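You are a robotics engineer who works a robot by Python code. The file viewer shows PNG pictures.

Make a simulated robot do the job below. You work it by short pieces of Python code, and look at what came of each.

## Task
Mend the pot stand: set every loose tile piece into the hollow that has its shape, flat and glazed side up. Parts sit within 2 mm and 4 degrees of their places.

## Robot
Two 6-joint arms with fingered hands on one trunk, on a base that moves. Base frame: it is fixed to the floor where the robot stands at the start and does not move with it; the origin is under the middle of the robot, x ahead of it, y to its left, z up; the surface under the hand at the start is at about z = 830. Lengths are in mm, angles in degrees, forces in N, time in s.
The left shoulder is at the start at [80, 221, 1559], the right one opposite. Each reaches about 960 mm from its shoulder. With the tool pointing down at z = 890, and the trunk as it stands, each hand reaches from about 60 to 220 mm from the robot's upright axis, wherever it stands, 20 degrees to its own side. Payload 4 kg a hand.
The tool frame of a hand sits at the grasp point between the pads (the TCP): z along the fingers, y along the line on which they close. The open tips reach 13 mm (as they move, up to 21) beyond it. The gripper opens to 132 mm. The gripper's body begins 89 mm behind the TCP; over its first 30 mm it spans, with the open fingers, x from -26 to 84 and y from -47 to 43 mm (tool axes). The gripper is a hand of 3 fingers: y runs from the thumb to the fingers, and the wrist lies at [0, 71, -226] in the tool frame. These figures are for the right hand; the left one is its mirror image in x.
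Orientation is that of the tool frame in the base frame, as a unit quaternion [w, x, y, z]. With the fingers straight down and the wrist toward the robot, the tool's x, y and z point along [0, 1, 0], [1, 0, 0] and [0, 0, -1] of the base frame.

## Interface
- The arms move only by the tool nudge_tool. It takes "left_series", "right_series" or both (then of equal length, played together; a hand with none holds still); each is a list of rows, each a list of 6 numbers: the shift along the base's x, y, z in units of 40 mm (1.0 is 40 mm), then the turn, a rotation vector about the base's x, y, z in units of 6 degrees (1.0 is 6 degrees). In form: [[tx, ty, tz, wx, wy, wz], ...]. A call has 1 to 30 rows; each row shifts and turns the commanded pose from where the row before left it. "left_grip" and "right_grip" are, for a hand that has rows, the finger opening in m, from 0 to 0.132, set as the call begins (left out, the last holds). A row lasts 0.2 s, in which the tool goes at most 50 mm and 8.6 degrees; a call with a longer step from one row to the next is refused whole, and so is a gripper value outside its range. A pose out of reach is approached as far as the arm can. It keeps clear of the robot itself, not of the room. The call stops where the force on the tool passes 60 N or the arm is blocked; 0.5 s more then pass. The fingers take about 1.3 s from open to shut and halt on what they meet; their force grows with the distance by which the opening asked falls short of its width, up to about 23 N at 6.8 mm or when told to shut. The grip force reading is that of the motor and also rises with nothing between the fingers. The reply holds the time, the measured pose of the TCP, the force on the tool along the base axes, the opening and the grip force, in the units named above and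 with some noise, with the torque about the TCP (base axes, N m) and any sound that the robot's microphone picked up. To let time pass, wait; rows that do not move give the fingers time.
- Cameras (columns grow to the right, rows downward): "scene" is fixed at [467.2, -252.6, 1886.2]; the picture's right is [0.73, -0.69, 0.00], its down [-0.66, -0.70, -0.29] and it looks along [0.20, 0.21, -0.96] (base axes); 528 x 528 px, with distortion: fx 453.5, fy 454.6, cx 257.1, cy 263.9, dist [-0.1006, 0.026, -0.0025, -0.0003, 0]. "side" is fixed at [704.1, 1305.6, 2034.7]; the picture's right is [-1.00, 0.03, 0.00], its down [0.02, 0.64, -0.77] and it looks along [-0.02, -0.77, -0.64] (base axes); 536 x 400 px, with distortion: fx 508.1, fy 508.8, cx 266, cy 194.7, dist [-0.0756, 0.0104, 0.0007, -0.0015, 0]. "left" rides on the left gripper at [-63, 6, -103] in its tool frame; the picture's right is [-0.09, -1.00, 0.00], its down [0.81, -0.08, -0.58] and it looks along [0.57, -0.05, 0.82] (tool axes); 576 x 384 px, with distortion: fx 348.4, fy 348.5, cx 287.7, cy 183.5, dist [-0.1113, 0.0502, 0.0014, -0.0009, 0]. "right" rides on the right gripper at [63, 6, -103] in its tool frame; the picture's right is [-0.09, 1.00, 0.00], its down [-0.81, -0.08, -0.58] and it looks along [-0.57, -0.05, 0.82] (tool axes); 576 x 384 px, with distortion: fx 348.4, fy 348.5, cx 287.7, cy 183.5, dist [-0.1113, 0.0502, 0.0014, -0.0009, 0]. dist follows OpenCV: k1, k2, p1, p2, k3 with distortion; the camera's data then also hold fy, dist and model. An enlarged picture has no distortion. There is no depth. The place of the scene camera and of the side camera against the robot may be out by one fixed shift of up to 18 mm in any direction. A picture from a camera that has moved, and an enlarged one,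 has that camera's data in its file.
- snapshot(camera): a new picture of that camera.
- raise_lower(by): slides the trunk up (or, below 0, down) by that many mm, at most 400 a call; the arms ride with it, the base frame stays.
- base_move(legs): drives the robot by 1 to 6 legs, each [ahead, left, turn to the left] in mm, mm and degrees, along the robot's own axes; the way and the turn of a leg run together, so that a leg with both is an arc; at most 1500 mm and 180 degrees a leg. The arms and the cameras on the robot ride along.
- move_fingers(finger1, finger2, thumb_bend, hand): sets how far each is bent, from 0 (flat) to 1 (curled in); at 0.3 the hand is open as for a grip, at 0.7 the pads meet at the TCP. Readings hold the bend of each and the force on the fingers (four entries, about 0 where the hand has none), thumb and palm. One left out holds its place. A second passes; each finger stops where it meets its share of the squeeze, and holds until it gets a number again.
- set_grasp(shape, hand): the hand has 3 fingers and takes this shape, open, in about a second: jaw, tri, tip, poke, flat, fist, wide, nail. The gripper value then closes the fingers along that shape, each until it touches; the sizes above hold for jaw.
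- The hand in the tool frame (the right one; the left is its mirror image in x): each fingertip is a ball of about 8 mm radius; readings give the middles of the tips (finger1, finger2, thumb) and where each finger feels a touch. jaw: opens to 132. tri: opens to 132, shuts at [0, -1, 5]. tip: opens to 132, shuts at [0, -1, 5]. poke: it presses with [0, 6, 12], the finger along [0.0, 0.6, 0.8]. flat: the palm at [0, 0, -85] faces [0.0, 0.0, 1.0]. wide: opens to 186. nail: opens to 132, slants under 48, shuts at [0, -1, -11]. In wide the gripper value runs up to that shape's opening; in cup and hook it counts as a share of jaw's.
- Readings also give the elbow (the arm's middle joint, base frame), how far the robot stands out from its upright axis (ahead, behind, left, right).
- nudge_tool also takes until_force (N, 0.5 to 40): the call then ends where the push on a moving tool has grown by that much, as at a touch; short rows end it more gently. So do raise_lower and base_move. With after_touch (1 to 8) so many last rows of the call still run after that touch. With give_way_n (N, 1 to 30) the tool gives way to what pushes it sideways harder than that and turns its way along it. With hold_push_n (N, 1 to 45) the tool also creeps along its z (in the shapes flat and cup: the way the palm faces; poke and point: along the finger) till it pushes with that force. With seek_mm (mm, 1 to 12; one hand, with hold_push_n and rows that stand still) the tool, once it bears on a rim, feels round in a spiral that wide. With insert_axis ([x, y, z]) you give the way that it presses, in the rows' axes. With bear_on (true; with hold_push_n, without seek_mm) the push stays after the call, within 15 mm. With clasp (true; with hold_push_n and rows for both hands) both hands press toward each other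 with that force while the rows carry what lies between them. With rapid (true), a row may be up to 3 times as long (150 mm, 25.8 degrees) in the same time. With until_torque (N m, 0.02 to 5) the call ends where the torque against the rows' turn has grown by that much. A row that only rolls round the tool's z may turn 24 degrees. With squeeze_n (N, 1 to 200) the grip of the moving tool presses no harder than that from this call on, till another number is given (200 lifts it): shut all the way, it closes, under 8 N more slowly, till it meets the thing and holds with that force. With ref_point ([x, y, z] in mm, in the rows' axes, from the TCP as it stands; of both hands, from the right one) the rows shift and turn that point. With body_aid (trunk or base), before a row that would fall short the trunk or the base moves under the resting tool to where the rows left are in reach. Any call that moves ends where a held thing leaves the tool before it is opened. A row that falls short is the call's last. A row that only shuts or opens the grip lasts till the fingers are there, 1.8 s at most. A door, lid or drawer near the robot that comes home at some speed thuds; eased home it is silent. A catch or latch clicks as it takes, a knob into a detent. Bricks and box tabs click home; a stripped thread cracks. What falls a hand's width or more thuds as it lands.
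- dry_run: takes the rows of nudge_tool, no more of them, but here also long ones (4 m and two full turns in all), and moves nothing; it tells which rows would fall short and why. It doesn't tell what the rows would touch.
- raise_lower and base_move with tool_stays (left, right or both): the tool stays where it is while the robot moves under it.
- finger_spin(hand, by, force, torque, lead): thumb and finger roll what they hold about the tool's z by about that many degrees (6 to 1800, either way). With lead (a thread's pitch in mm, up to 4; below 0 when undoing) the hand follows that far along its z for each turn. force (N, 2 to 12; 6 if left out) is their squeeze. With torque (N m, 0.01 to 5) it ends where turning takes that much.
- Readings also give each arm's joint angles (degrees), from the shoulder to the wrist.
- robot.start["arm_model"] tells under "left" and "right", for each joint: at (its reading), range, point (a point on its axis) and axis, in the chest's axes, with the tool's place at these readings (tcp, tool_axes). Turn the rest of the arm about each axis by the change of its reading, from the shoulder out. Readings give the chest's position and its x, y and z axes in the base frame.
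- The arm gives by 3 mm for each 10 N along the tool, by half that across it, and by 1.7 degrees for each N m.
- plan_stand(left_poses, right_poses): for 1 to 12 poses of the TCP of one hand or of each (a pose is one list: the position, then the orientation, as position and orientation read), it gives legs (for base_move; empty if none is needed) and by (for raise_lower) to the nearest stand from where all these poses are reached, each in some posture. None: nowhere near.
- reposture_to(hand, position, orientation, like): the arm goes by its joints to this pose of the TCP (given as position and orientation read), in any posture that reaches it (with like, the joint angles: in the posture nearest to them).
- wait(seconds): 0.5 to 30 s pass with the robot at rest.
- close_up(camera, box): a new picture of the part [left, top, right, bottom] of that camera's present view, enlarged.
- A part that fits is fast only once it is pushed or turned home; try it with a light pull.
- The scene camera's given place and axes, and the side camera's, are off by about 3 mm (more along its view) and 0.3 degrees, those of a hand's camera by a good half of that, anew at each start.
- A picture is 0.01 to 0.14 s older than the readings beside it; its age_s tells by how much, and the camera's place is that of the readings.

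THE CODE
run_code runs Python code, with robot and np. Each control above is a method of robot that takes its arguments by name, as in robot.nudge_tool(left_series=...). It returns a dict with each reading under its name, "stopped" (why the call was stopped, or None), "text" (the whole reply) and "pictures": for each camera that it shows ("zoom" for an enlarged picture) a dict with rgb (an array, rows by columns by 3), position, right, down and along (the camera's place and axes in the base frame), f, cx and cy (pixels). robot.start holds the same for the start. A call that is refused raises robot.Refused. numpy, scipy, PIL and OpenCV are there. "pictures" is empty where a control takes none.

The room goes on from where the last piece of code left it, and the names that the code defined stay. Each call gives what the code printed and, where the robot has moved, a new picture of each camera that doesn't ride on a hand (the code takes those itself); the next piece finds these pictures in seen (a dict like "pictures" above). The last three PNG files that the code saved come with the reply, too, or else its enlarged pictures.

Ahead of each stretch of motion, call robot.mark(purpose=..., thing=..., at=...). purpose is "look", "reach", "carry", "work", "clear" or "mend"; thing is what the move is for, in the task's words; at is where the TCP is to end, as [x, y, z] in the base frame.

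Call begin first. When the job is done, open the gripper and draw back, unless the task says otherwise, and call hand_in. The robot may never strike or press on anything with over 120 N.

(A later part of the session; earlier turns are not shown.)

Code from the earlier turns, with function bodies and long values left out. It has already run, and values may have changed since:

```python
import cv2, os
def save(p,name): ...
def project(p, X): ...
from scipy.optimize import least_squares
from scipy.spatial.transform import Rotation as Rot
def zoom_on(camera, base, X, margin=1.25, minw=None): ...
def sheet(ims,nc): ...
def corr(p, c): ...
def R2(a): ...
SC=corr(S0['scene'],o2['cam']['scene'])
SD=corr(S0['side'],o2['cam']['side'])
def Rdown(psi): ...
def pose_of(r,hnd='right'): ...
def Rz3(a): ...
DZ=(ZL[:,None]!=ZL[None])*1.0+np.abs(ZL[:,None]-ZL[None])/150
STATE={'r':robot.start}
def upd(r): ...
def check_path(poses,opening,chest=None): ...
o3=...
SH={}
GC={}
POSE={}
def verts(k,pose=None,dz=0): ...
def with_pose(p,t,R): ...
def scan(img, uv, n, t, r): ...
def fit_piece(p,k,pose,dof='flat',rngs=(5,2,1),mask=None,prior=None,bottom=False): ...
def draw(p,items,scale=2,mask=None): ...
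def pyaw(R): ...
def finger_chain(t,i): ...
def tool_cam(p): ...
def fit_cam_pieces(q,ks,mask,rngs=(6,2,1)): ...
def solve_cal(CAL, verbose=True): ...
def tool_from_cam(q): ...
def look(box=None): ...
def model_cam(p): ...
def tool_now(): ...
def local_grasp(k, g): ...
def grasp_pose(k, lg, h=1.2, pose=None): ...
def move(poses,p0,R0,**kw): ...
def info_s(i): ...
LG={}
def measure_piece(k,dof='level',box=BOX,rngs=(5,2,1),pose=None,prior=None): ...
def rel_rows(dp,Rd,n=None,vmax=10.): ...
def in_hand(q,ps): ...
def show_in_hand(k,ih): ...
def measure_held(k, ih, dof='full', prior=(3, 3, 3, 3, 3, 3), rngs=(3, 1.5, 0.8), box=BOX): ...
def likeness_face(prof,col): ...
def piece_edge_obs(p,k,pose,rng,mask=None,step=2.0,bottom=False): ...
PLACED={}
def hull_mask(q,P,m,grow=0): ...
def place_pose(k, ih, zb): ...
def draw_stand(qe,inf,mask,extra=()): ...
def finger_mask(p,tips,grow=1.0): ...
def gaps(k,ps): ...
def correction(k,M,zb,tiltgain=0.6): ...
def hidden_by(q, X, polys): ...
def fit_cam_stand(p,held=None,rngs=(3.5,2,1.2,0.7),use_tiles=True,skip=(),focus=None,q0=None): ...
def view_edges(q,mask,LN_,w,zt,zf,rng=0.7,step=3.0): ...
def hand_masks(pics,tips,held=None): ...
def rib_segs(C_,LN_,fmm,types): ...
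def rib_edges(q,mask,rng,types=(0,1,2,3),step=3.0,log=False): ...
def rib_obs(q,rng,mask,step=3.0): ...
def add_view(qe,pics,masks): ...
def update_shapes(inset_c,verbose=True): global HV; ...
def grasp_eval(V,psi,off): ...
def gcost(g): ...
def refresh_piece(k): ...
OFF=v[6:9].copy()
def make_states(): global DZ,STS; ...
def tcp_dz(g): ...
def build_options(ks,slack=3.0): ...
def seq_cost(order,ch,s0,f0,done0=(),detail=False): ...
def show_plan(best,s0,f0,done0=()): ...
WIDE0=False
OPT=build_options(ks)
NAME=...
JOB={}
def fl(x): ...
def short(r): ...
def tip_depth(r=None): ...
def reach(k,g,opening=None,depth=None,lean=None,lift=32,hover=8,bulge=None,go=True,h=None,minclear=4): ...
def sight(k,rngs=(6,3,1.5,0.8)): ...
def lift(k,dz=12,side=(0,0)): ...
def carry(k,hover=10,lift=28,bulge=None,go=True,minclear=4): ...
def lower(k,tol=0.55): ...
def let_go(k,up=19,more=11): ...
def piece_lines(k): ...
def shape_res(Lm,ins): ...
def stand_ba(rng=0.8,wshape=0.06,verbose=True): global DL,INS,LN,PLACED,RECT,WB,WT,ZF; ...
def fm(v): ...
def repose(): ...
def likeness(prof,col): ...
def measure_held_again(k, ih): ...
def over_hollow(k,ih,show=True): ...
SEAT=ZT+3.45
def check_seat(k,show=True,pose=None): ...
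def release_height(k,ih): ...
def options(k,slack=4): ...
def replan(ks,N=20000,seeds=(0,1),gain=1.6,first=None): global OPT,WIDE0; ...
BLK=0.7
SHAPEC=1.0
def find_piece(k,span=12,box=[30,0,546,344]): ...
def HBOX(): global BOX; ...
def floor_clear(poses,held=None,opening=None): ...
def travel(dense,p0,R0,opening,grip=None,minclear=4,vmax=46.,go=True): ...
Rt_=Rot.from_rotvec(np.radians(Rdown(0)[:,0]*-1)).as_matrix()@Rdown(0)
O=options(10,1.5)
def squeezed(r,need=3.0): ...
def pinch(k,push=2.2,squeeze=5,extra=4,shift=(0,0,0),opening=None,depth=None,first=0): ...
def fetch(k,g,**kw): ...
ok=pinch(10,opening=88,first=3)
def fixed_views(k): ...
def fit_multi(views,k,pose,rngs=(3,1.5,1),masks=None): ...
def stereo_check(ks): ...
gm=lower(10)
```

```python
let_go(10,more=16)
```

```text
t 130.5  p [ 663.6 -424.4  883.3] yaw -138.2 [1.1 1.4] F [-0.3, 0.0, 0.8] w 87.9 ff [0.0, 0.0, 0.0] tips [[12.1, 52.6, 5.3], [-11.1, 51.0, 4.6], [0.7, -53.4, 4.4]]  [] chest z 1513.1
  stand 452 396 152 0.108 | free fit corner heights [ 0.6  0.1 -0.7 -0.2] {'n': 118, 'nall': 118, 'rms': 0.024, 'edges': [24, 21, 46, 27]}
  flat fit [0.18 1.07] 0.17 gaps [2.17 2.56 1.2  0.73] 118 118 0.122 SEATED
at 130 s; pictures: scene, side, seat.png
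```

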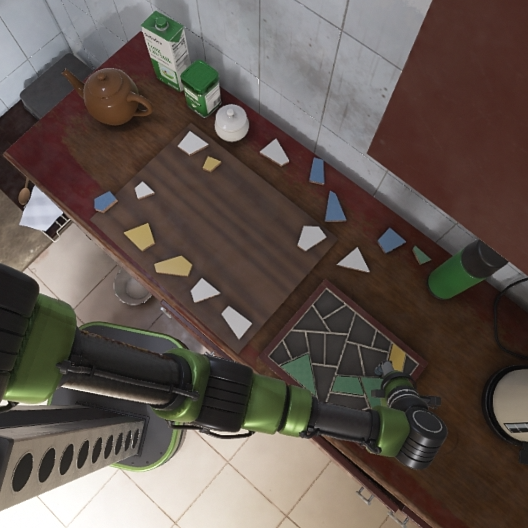

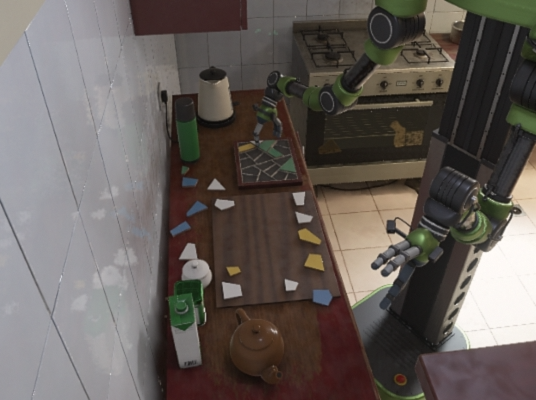

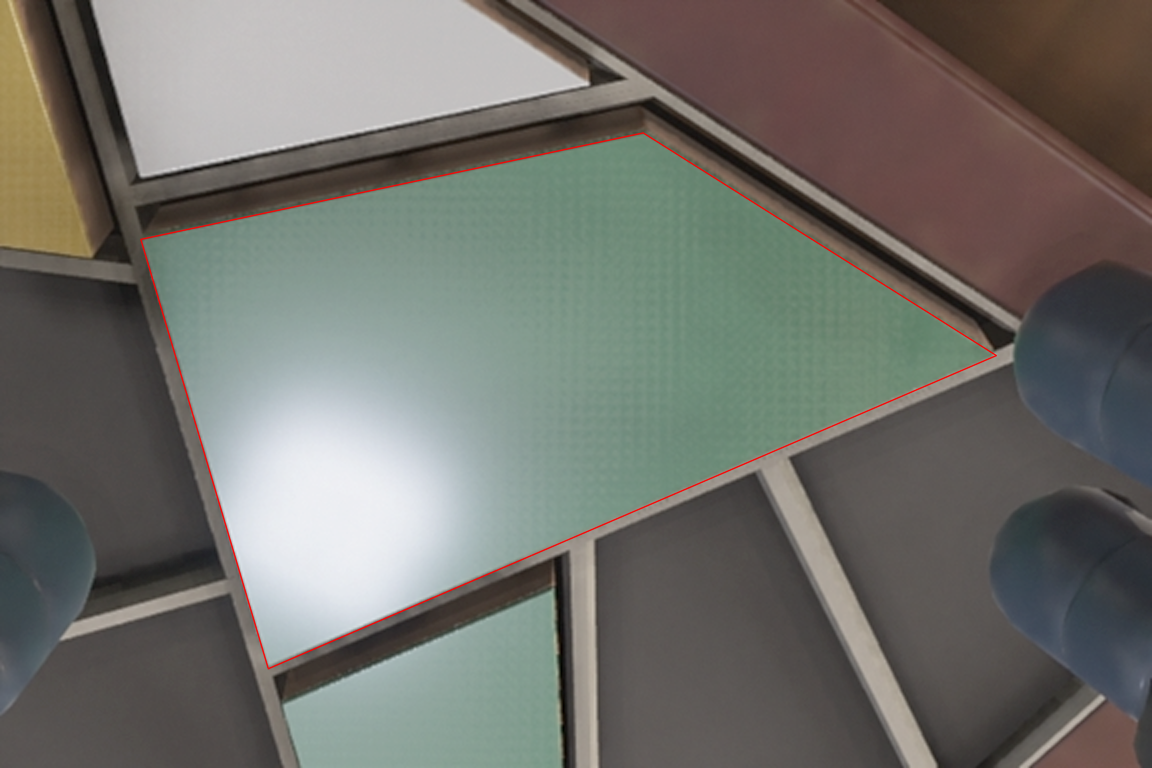

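```python
stereo_check([12,11])
def tcp_dz(g): return -10 if g['width']<39 else 5
def gcost(g):
    return g['ft']/3.5+g['ff']/7+max(0,g['ff']-14)/3+abs(g['off'])/5+abs(g['dy'])/6+max(0,7-g['margin'])/2+(max(abs(g['ang'][0]),abs(g['ang'][1]))>58)*1.2+g['width']/60
def seq_cost(order,ch,s0,f0,done0=(),detail=False):
    tot=0; done=set(done0); f=f0; V=np.full(len(STS),1e3); V[s0]=0; hist=[]; wide=WIDE0
    for k in order:
        o_=OPT[k][ch[k]]; tot+=o_['c']+(BLK if o_['blk']&done else 0)+(abs(o_['f1']-f)+abs(o_['f2']-o_['f1']))/200; f=o_['f2']; done.add(k)
        w_=o_['g']['width']>=39; tot+=SHAPEC*(w_!=wide); wide=w_
        for m in (o_['A'],o_['B']):
            M_=V[:,None]+DZ
            if detail: hist.append(M_.argmin(0))
            V=np.where(m,M_.min(0),1e3)
    if detail:
        i=V.argmin(); zs=[]
        for hh in hist[::-1]: zs.append(i); i=hh[i]
        return tot+V.min(),zs[::-1]
    return tot+V.min()
SHAPEC=2.0
for k in range(20):
    if k not in PLACED: refresh_piece(k)
best=replan([k for k in range(20) if k not in PLACED and k!=6],N=18000)
```

```text
12 offset [-0.1  -0.25] yaw 0.7 corner heights [1.4 1.2 0.5] [[32, 46, 45], [32, 44, 38]]
11 offset [0.52 0.  ] yaw -0.1 corner heights [0.3 1.  0.9 0.3] [[1, 19, 16, 21], [13, 37, 16, 26]]
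cost 128.9
17 #0 F psi -84 off 0.0 t1 f2 w68 c3.0 cl311 phi -57->68 A1513 A1513 over [4, 8, 9] 
13 #0 S psi 176 off 0.0 t1 f0 w51 c1.9 cl148 phi 105->89 A1513 A1513 over [9, 12] BLOCKED
0 #0 F psi -172 off -3.0 t0 f1 w53 c2.8 cl15 phi 146->-27 A1513 A1513 over [1, 8] 
9 #0 S psi 32 off 0.0 t1 f1 w44 c1.8 cl58 phi 42->58 A1423 A1558 over [3, 5] 
8 #0 S psi 80 off -2.0 t0 f2 w46 c2.7 cl125 phi 76->-66 A1558 A1558 over [0, 5, 17] BLOCKED
16 #3 S psi 64 off -3.0 t2 f12 w41 c6.8 cl300 phi 42->-56 A1558 A1558 over [15] 
15 #0 S psi -34 off -1.0 t8 f6 w80 c9.6 cl269 phi -54->-160 A1558 A1318 over [4, 10] BLOCKED
14 #3 F psi -100 off 1.0 t11 f1 w59 c8.2 cl232 phi -142->-90 A1318 A1318 over [1, 10] BLOCKED
2 #0 F psi 88 off 0.0 t10 f1 w69 c6.8 cl11 phi 65->-91 A1318 A1318 over [0, 7] BLOCKED
5 #0 F psi 84 off 0.0 t9 f8 w45 c8.2 cl10 phi 93->101 A1318 A1318 over [8] BLOCKED
3 #0 F psi 134 off 0.0 t2 f9 w32 c10.2 cl0 phi 122->-2 A1318 A1588 over [13, 17] BLOCKED
1 #1 S psi 80 off -3.0 t11 f11 w27 c9.4 cl21 phi 44->-145 A1453 A1453 over [0, 14] BLOCKED
4 #0 F psi 142 off 0.0 t12 f17 w38 c13.8 cl55 phi 140->-2 A1453 A1573 over [2, 7, 12] BLOCKED
19 #3 S psi -168 off 1.0 t10 f12 w32 c8.8 cl115 phi 136->-33 A1573 A1573 over [12, 13] BLOCKED
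at 130 s; pictures: stereo.png
```

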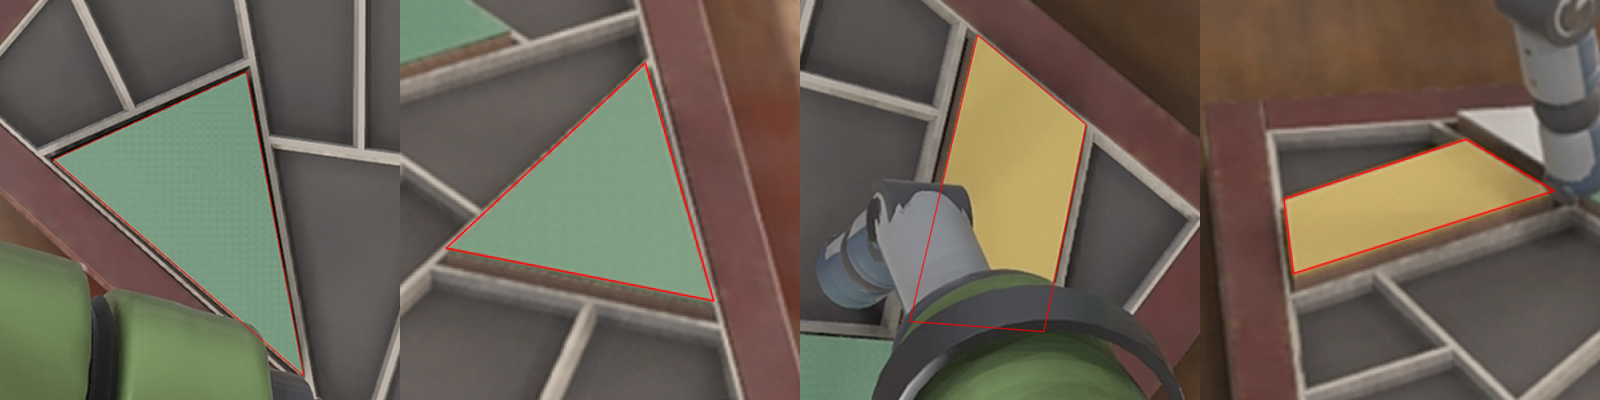

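```python
PLACED[12]=(np.r_[GC[12]+[-0.3,-0.25],SEAT],Rz3(0.65))
_pinch=pinch
def pinch(k,**kw):
    kw.setdefault('push',1.4 if STATE['r']['right_shape']=='jaw' else 2.5); return _pinch(k,**kw)
O=options(17,1.0)
fetch(17,O[0]['g'],opening=80)
```

```text
#0 F psi -84 off 0.0 t1 f2 w68 dy-0.7 mg8 c1.9 cl311 phi -57->68 A 1498-1588 1438-1588 B 1558-1588 1378-1573 [4, 8, 9]
#1 F psi -86 off 0.0 t1 f4 w69 dy-1.5 mg10 c2.1 cl311 phi -59->66 A 1498-1588 1453-1588 B 1543-1588 1393-1573 [4, 8, 9]
 path {'n': 11, 'unreach': 0, 'margins': array([ 16.,  50.,  39., 125.,   5.,  91.]), 'clear': np.float64(94.1), 'tilt': np.float64(3.1)} heights [20, 21, 21, 21, 21, 21, 23, 23, 25, 18, 6]
 t 133.8  p [555.4 -85.9 869.9] yaw -84.4 [-0.5 -0. ] F [0.5, -0.1, -0.8] w 79.5 ff [0.1, 0.0, 0.0] tips [[11.8, 48.0, 5.4], [-11.1, 47.9, 5.6], [-0.4, -48.7, 3.6]]  [] chest z 1513.9
 piece moved by [-0.4 -1.7  0.3] 0.0 {'n': 130, 'nall': 130, 'rms': 0.068, 'edges': [63, 22, 34, 11]}
 down [ -0.1  -0.7 -18.7]
 t 136.1 STOP stopped in row 9 (right hand): the force on the tool changed by as muc p [557.9 -89.4 852. ] yaw -83.9 [-0.5 -0. ] F [0.1, 0.2, 1.2] w 79.5 ff [0.0, 0.7, 0.7] tips [[11.8, 48.0, 5.4], [-11.1, 47.9, 5.6], [-0.4, -48.7, 3.6]] [None, [-11.2, 49.3, 13.4], [1.7, -54.2, 14.5]] [] chest z 1513.9
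 t 136.9  p [557.9 -89.5 852.3] yaw -83.9 [-0.5 -0. ] F [1.1, 0.5, 2.7] w 66.2 ff [1.2, 1.3, 3.0] tips [[12.2, 39.9, 5.1], [-11.7, 41.2, 5.0], [0.3, -42.8, 4.0]] [[11.3, 32.8, 5.3], [-11.4, 38.8, 10.6], [0.6, -41.7, 9.0]] [] chest z 1513.9
 t 137.9  p [557.5 -89.2 852.5] yaw -83.9 [-0.5 -0. ] F [-0.1, 1.6, 1.8] w 65.1 ff [2.6, 2.4, 5.6] tips [[12.2, 39.9, 5.1], [-11.7, 41.2, 5.0], [-0.2, -42.0, 5.0]] [[10.8, 32.7, 4.7], [-10.9, 35.9, 7.9], [-0.1, -37.5, 6.7]] [] chest z 1513.9
grasp point in tool [-1.89 -1.44  5.86] turn [-0.11  0.34 -0.33]
   {'n': 106, 'nall': 106, 'rms': 0.051, 'edges': [64, 7, 34, 1]} grip force 5.3
 t 138.8  p [557.3 -87.1 863.9] yaw -83.9 [-0.6 -0. ] F [-0.8, -0.6, -0.2] w 65.0 ff [2.6, 2.0, 4.5] tips [[12.2, 39.9, 5.1], [-11.7, 41.2, 5.0], [-0.2, -42.0, 5.0]] [[11.1, 33.2, 5.2], [-11.7, 34.2, 6.8], [-0.2, -35.4, 5.0]] [] chest z 1513.9
grasp point in tool [-1.85 -1.35  6.07] turn [ 0.02  0.54 -0.18]
   {'n': 106, 'nall': 106, 'rms': 0.044, 'edges': [64, 7, 34, 1]}
lift ok True
at 139 s; pictures: scene, side, sight.png, held.png
```

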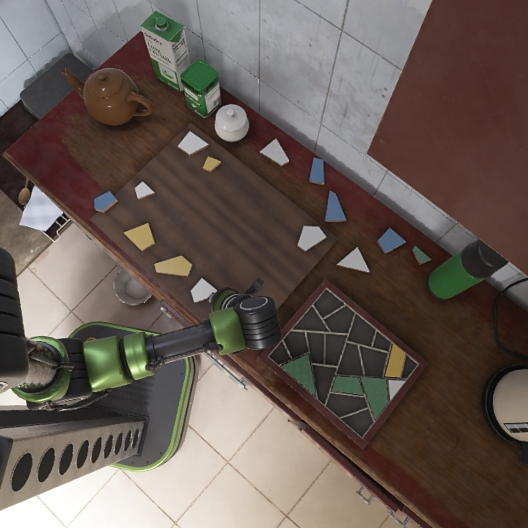

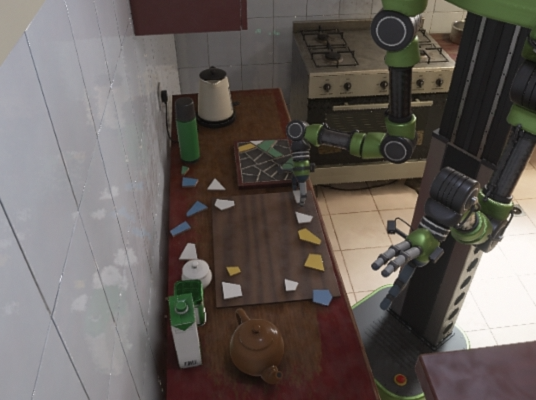

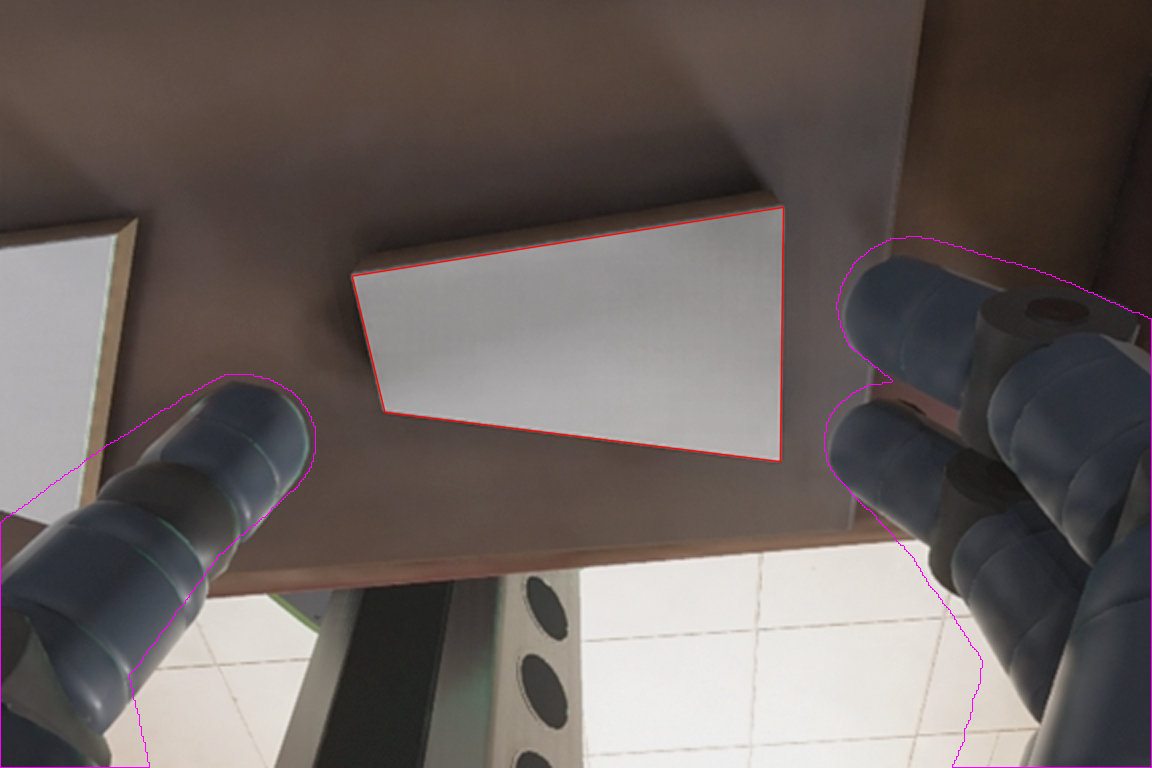

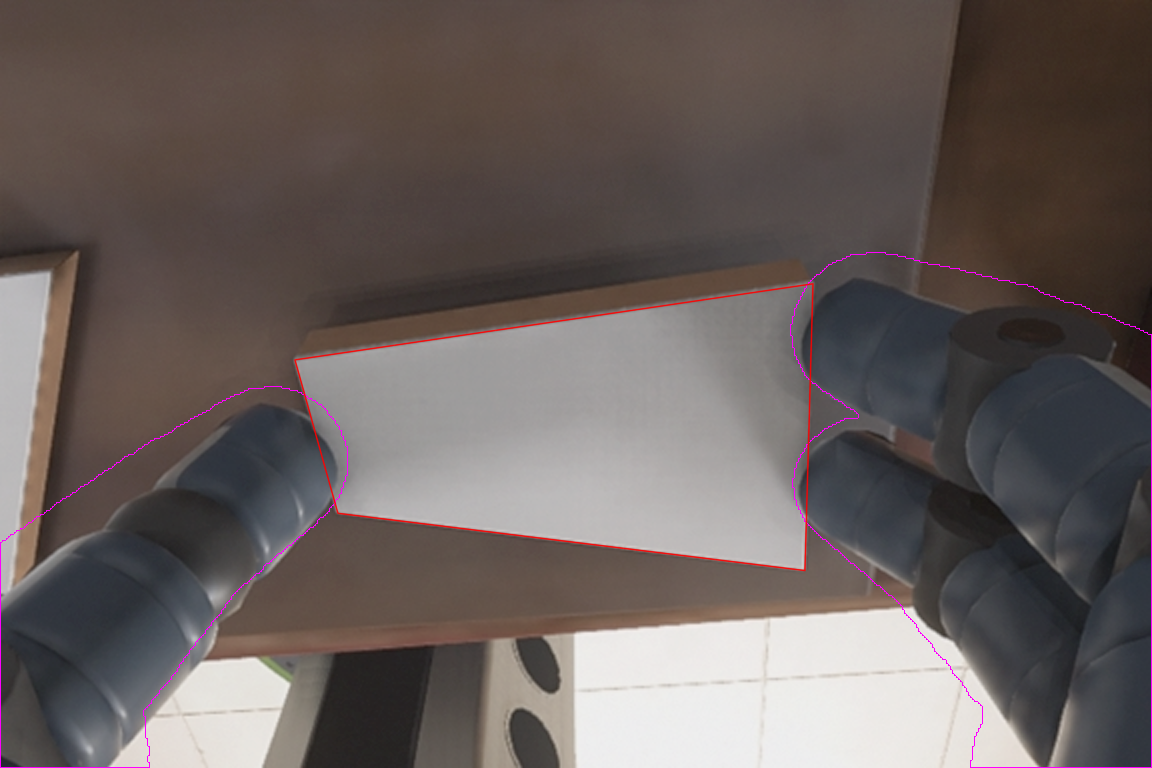

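```python
def deliver(k,more=11,**kw):
    kw.setdefault('hover',11); carry(k,**kw); gm=lower(k); print('least gap',round(gm,2))
    if gm>0.7: let_go(k,more=more)
    else: print('NOT CENTRED')
deliver(17,lift=34)
```

```text
path {'n': 20, 'unreach': 0, 'margins': array([ 43.,  48.,  35., 126.,   4., 101.]), 'clear': np.float64(198.3), 'tilt': np.float64(26.3)} heights [20, 30, 31, 29, 26, 24, 22, 21, 16, 13, 14, 15, 17, 19, 21, 24, 27, 27, 20, 7]
 t 144.4  p [ 670.1 -287.   878.3] yaw 39.9 [-0.3 -0.5] F [-0.1, 0.4, -1.3] w 64.9 ff [2.5, 1.9, 4.3] tips [[12.2, 39.9, 5.1], [-11.7, 41.2, 5.0], [-0.2, -42.0, 5.0]] [[11.8, 33.2, 6.3], [-12.7, 34.1, 5.7], [0.1, -35.0, 6.3]] [] chest z 1513.4
   in hand [-1.8 -1.3  6.4] 106 106 0.034 | stand 437 447 171 0.168 [0.53 0.31 0.3 ] | over hollow [-2.12  2.5  11.97] [ 0.3 -0.   0. ] gaps [-1.7  1.5  4.9  1.6]
 release at -0.5 [-0.5, -1.0, -1.0]
 t 145.5  p [ 672.6 -289.5  868.6] yaw 39.9 [-0.3 -0.5] F [-0.1, -0.4, -0.3] w 64.9 ff [2.5, 1.8, 4.3] tips [[12.2, 39.9, 5.1], [-11.7, 41.2, 5.0], [-0.2, -42.0, 5.0]] [[10.0, 33.9, 5.9], [-12.0, 33.6, 6.3], [0.5, -34.6, 6.9]] [] chest z 1513.4
   in hand [-1.8 -1.3  6.4] 105 106 0.025 | stand 397 422 153 0.171 [-0.44 -0.15  0.83] | over hollow [0.66 0.07 1.27] [0.4 0.1 0. ] gaps [2.  1.1 1.5 2.2]
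 t 146.5  p [ 674.  -290.6  865.3] yaw 39.9 [-0.3 -0.5] F [0.1, 0.6, -0.9] w 64.9 ff [2.6, 1.9, 4.3] tips [[12.2, 39.9, 5.1], [-11.7, 41.2, 5.0], [-0.2, -42.0, 5.0]] [[10.3, 32.6, 5.9], [-11.8, 34.1, 6.5], [-0.1, -35.0, 6.1]] [] chest z 1513.4
   in hand [-1.8 -1.3  6.4] 106 106 0.032 | stand 394 420 152 0.17 [-0.88  0.93  1.18] | over hollow [ 0.88  0.28 -0.68] [0.4 0.1 0. ] gaps [2.  0.8 1.6 2.5]
least gap 0.77
 t 148.7  p [ 674.1 -289.   882.4] yaw 39.9 [-0.3 -0.5] F [0.4, 0.4, 0.1] w 78.2 ff [0.0, 0.0, 0.1] tips [[12.2, 47.2, 5.1], [-12.6, 47.1, 4.4], [0.1, -47.5, 4.0]]  [] chest z 1513.4
  stand 479 494 173 0.18 | free fit corner heights [0.5 1.  0.3 0.1] {'n': 99, 'nall': 99, 'rms': 0.037, 'edges': [32, 22, 34, 11]}
  flat fit [0.77 0.22] 0.17 gaps [1.93 0.85 1.4  2.34] 99 99 0.091 SEATED
at 149 s; pictures: scene, side, over.png, seat.png
```

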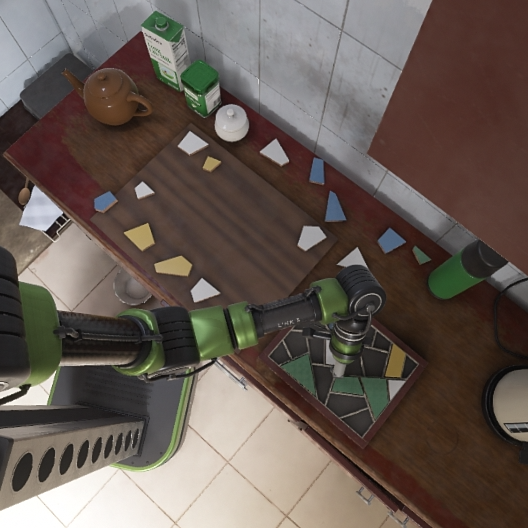

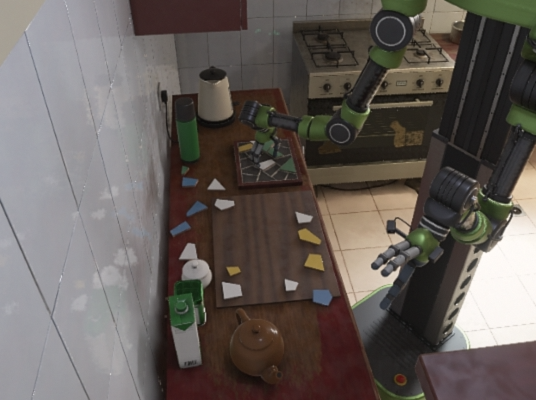

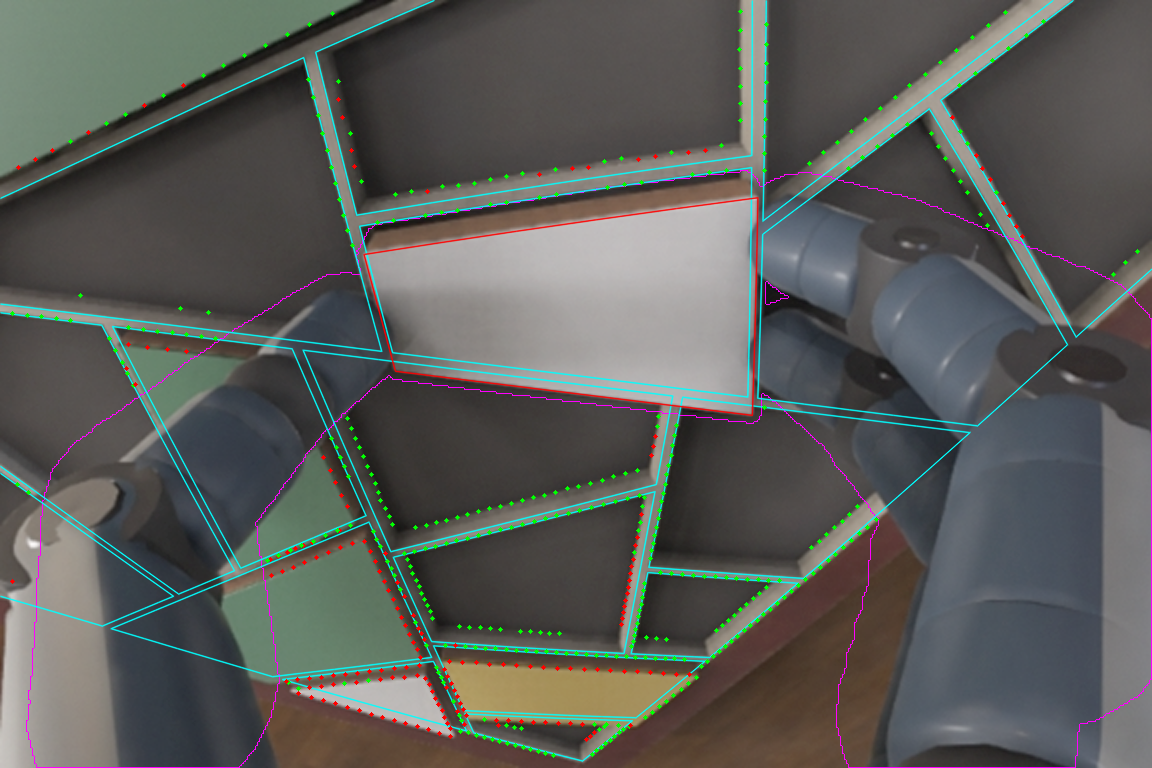

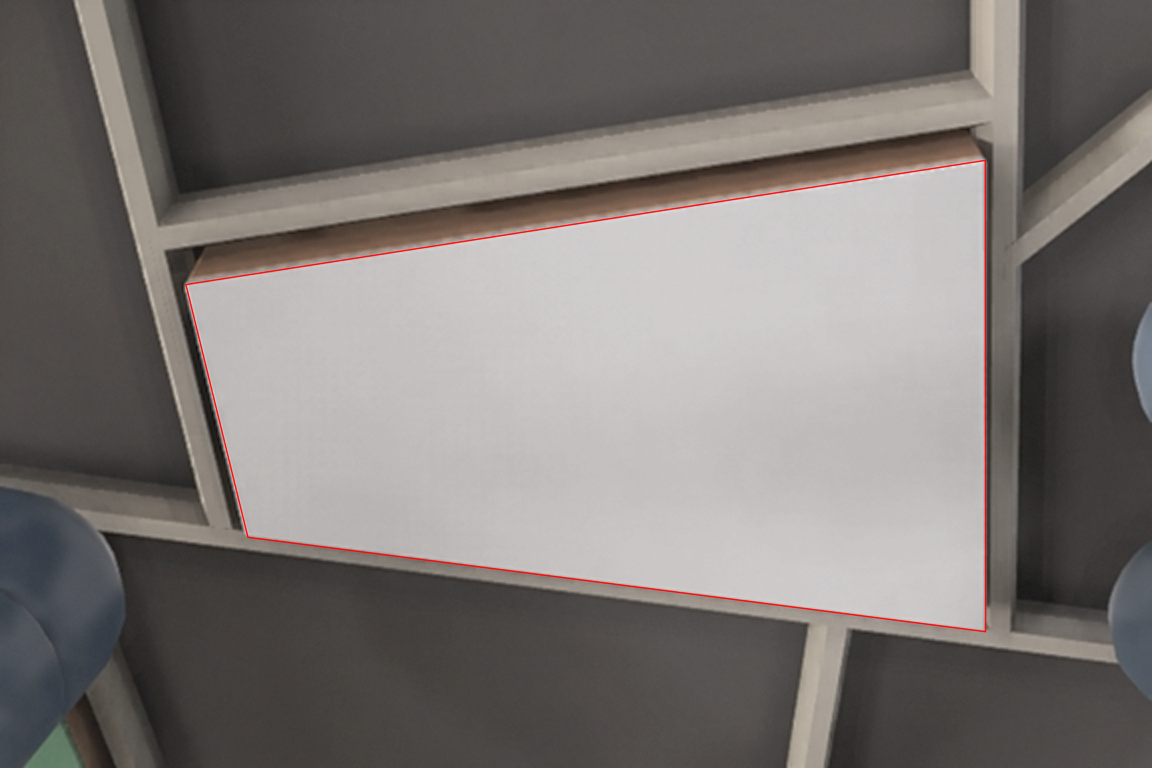

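```python
import inspect
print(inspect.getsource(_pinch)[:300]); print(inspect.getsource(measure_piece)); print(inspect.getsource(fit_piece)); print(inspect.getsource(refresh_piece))
O=options(13)
print(np.round(verts(13,POSE[13]),1)); print(np.round(np.degrees(Rot.from_matrix(POSE[13][1]).as_rotvec()),1))
p=robot.snapshot(camera='scene')['pictures']['scene']; save(p,'scene.png')
q=corr(p,CS) if 'CS' in globals() else p
uv=project(p,verts(13,POSE[13])); c=uv.mean(0); 
z=robot.close_up(camera='scene',box=[int(c[0]-45),int(c[1]-45),int(c[0]+45),int(c[1]+45)])['pictures']['zoom']; save(z,'z1.png')
p2=robot.snapshot(camera='side')['pictures']['side']; uv=project(p2,verts(13,POSE[13])); c=uv.mean(0)
z=robot.close_up(camera='side',box=[int(c[0]-45),int(c[1]-33),int(c[0]+45),int(c[1]+33)])['pictures']['zoom']; save(z,'z2.png')
```

```text
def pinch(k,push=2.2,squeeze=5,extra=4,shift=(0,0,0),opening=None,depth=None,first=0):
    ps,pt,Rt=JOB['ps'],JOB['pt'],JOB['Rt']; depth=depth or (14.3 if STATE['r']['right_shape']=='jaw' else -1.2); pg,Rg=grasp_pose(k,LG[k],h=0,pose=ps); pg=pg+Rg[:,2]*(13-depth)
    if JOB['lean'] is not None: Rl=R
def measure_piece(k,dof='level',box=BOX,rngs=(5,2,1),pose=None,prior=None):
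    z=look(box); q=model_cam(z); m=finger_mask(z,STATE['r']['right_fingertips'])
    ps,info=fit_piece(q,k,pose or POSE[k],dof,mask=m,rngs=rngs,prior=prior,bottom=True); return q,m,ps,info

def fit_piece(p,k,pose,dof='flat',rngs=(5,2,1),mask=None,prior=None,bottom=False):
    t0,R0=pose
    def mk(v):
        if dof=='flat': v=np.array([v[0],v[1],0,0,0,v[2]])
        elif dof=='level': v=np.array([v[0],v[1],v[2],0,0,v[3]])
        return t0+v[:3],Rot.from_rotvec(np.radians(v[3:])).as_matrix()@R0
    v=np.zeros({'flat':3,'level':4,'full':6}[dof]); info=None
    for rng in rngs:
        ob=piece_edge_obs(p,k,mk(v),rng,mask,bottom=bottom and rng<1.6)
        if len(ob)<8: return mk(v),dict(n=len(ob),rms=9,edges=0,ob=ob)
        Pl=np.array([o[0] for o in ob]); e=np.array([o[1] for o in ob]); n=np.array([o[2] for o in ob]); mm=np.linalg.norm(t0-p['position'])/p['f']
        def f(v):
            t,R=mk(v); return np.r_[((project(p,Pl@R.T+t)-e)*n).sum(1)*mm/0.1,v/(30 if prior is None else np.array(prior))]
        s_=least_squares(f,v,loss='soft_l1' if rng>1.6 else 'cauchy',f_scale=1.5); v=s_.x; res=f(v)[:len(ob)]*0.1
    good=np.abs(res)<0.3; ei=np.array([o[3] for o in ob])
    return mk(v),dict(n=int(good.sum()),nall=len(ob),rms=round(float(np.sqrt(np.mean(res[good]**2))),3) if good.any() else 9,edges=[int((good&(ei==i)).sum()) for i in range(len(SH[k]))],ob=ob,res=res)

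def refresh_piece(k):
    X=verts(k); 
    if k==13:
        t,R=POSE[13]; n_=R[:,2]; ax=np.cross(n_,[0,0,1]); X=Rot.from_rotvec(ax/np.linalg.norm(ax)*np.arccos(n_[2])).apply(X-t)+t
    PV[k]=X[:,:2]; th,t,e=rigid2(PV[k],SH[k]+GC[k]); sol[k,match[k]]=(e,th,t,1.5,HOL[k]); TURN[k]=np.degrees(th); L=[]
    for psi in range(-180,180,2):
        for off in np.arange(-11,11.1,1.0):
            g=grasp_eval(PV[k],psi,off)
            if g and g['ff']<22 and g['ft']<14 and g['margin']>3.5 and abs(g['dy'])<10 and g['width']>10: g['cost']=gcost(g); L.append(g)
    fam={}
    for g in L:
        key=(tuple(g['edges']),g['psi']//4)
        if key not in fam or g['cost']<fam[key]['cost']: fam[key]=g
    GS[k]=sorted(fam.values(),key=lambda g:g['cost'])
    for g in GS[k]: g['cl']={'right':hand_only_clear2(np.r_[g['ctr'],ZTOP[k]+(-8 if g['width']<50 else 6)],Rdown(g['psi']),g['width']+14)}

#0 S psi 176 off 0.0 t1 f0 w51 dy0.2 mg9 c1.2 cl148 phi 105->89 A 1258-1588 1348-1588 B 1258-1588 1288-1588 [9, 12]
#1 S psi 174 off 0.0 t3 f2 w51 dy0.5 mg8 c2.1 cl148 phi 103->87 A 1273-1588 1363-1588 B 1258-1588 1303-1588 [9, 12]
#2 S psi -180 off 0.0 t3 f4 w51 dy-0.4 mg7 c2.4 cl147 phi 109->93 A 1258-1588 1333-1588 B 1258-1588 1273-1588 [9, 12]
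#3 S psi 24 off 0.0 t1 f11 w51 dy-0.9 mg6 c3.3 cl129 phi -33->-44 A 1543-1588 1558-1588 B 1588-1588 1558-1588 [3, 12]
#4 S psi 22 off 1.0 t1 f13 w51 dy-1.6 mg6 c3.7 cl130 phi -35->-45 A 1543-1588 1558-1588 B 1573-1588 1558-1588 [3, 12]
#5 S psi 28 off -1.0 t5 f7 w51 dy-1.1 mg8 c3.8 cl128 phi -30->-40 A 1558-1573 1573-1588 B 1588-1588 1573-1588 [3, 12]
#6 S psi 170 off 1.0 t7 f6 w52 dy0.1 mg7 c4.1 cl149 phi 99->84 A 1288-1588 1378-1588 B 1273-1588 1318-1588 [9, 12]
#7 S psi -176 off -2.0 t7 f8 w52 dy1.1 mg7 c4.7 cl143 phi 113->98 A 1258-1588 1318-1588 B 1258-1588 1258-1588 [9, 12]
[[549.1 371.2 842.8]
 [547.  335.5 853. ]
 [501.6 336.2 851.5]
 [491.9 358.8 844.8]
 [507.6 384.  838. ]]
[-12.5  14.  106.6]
at 149 s; pictures: scene.png, z1.png, z2.png
```

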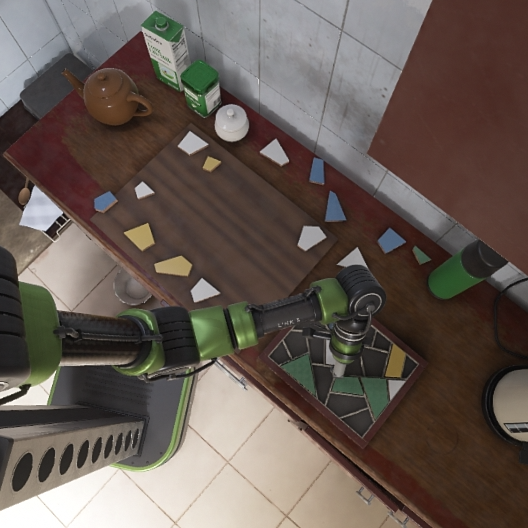

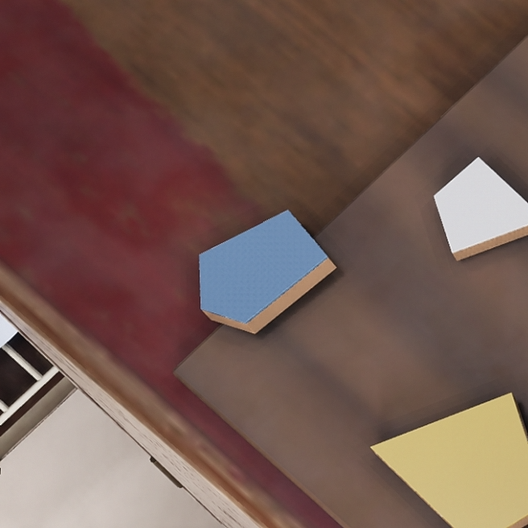

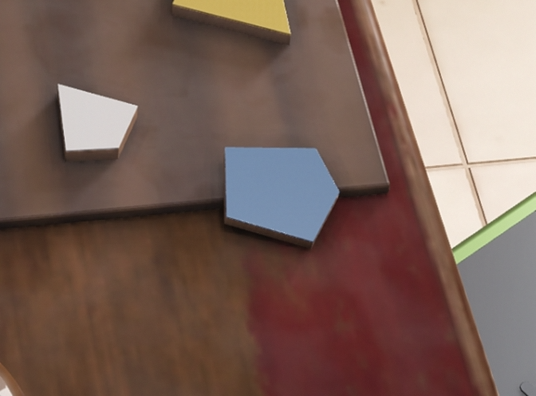

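```python
g=O[0]['g']; print({k_:(np.round(v,1) if isinstance(v,np.ndarray) else v) for k_,v in g.items()})
lg=local_grasp(13,g); pg,Rg=grasp_pose(13,lg,h=0); pg=pg+Rg[:,2]*(13-14.3); print(np.round(pg,1),np.round(Rg,2))
T=np.array([[12,39,5],[-12,39,5],[0,-39,4]])@Rg.T+pg; print(np.round(T,1))
print(reach(13,g,go=False))
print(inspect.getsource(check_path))
```

```text
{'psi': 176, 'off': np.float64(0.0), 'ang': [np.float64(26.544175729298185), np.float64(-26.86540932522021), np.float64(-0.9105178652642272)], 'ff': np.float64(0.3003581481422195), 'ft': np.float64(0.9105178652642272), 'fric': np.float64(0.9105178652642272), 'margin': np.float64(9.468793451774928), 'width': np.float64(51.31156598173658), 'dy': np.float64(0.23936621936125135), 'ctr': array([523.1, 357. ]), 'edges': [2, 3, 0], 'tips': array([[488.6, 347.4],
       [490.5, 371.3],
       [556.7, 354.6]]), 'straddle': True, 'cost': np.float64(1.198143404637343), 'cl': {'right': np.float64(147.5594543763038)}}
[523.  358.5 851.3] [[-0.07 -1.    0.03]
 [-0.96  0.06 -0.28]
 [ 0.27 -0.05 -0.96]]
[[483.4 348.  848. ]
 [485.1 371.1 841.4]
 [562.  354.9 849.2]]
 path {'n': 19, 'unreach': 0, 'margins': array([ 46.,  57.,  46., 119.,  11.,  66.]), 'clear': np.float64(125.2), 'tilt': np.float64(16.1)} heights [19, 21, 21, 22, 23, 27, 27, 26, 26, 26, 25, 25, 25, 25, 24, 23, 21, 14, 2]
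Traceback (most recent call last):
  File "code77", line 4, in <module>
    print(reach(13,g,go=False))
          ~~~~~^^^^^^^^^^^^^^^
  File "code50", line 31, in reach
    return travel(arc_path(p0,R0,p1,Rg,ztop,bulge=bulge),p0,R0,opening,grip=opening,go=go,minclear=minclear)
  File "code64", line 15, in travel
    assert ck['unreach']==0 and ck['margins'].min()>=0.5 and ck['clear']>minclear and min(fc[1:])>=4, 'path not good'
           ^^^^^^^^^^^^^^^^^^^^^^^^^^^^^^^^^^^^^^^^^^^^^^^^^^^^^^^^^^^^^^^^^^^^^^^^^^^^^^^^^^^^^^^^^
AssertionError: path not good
at 149 s; pictures: none, as the robot has not moved
```

```python
a=np.degrees(0.7/(g['width']+17)); lean=Rg[:,0]*-a
r=reach(13,g,hover=11,lean=lean)
ok=sight(13); print(ok)
q,m,psf,info=measure_piece(13,'full',box=[63,0,513,300],rngs=(2,1,0.7),pose=JOB['ps'],prior=(5,5,5,3,3,3))
print('full fit',np.round(psf[0]-JOB['ps'][0],2),np.round(np.degrees(Rot.from_matrix(psf[1]@JOB['ps'][1].T).as_rotvec()),2),info_s(info))
```

```text
path {'n': 19, 'unreach': 0, 'margins': array([ 46.,  57.,  46., 120.,  11.,  66.]), 'clear': np.float64(124.9), 'tilt': np.float64(16.0)} heights [19, 21, 21, 22, 23, 27, 27, 27, 26, 26, 26, 25, 25, 25, 25, 24, 22, 16, 5]
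 t 154.0  p [524.6 357.6 871.6] yaw 176.3 [-15.9  -1. ] F [0.2, -0.5, 0.1] w 62.4 ff [0.0, 0.1, 0.0] tips [[11.8, 38.1, 5.3], [-11.6, 38.6, 4.2], [-0.9, -40.0, 4.2]]  [] chest z 1513.2
 piece moved by [ 0.   2.5 -0.6] 0.1 {'n': 93, 'nall': 104, 'rms': 0.102, 'edges': [17, 42, 0, 14, 20]}
True
full fit [-0.2  -0.1   0.47] [-0.37 -1.05 -0.1 ] {'n': 104, 'nall': 104, 'rms': 0.132, 'edges': [17, 42, 11, 14, 20]}
at 154 s; pictures: scene, side, sight.png
```

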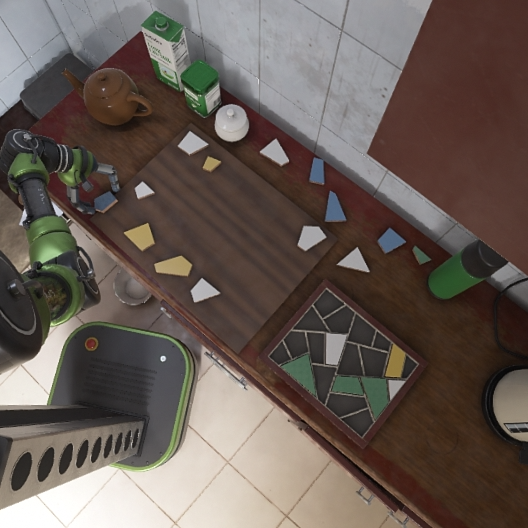

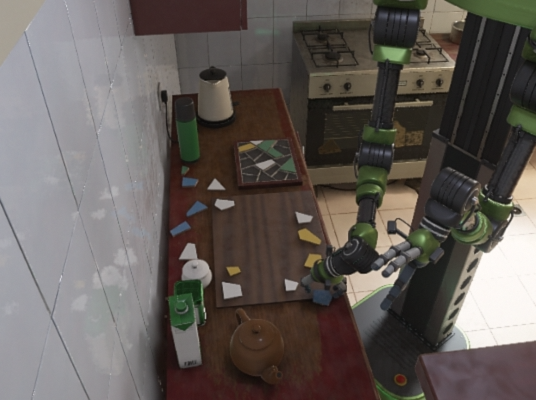

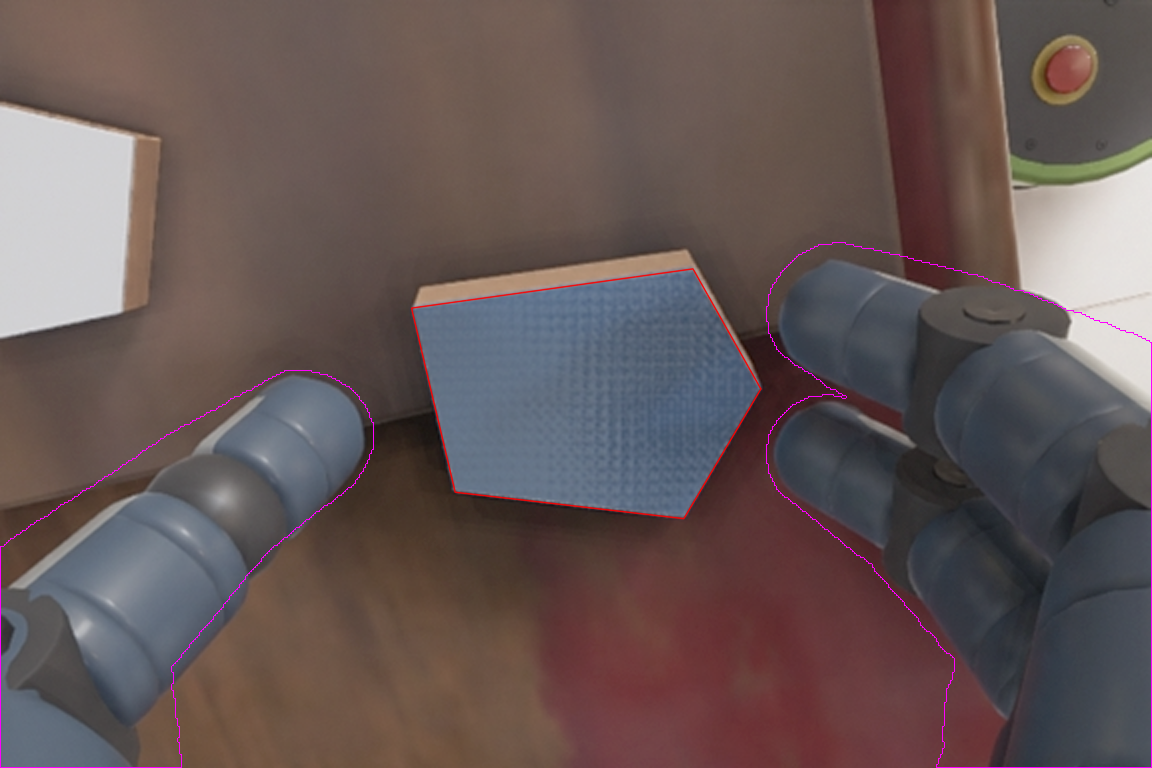

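```python
JOB['ps']=psf
ok=pinch(13,extra=5); print(ok)
if ok: print('lift',lift(13))
```

```text
down [ -0.1   5.3 -20.3]
 t 156.6 STOP stopped in row 10 (right hand): the force on the tool changed by as mu p [524.2 363.6 851.7] yaw 175.8 [-15.9  -1.6] F [0.2, 0.4, 0.6] w 62.9 ff [1.2, 0.1, 0.0] tips [[11.8, 38.1, 5.3], [-11.6, 38.6, 4.2], [-0.1, -41.5, 3.4]] [[9.2, 40.1, 15.4], None, None] [] chest z 1513.1
 t 158.1  p [524.  363.1 851.7] yaw 175.8 [-15.9  -1.6] F [1.3, 0.7, 1.3] w 48.7 ff [4.1, 2.5, 4.8] tips [[12.5, 33.9, 4.5], [-12.3, 31.7, 4.3], [0.2, -32.0, 3.9]] [[8.1, 30.5, 9.5], [-9.3, 25.5, 5.1], [0.0, -25.2, 4.8]] [] chest z 1513.2
grasp point in tool [-0.18  0.04  5.9 ] turn [ 0.64 -1.32 -0.22]
   {'n': 77, 'nall': 80, 'rms': 0.079, 'edges': [4, 42, 5, 6, 20]} grip force 4.6
True
 t 159.0  p [522.8 362.3 863.7] yaw 175.7 [-15.8  -1.6] F [0.6, 0.0, -0.7] w 48.5 ff [2.1, 2.8, 4.7] tips [[12.3, 34.5, 5.7], [-12.3, 31.7, 4.3], [0.2, -32.0, 3.9]] [[8.7, 27.6, 6.3], [-9.0, 26.0, 5.4], [0.2, -24.6, 4.8]] [] chest z 1513.2
grasp point in tool [-0.21  0.12  6.15] turn [ 1.21 -2.58 -0.09]
   {'n': 73, 'nall': 80, 'rms': 0.04, 'edges': [0, 42, 5, 6, 20]}
lift True
at 159 s; pictures: scene, side, held.png
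```

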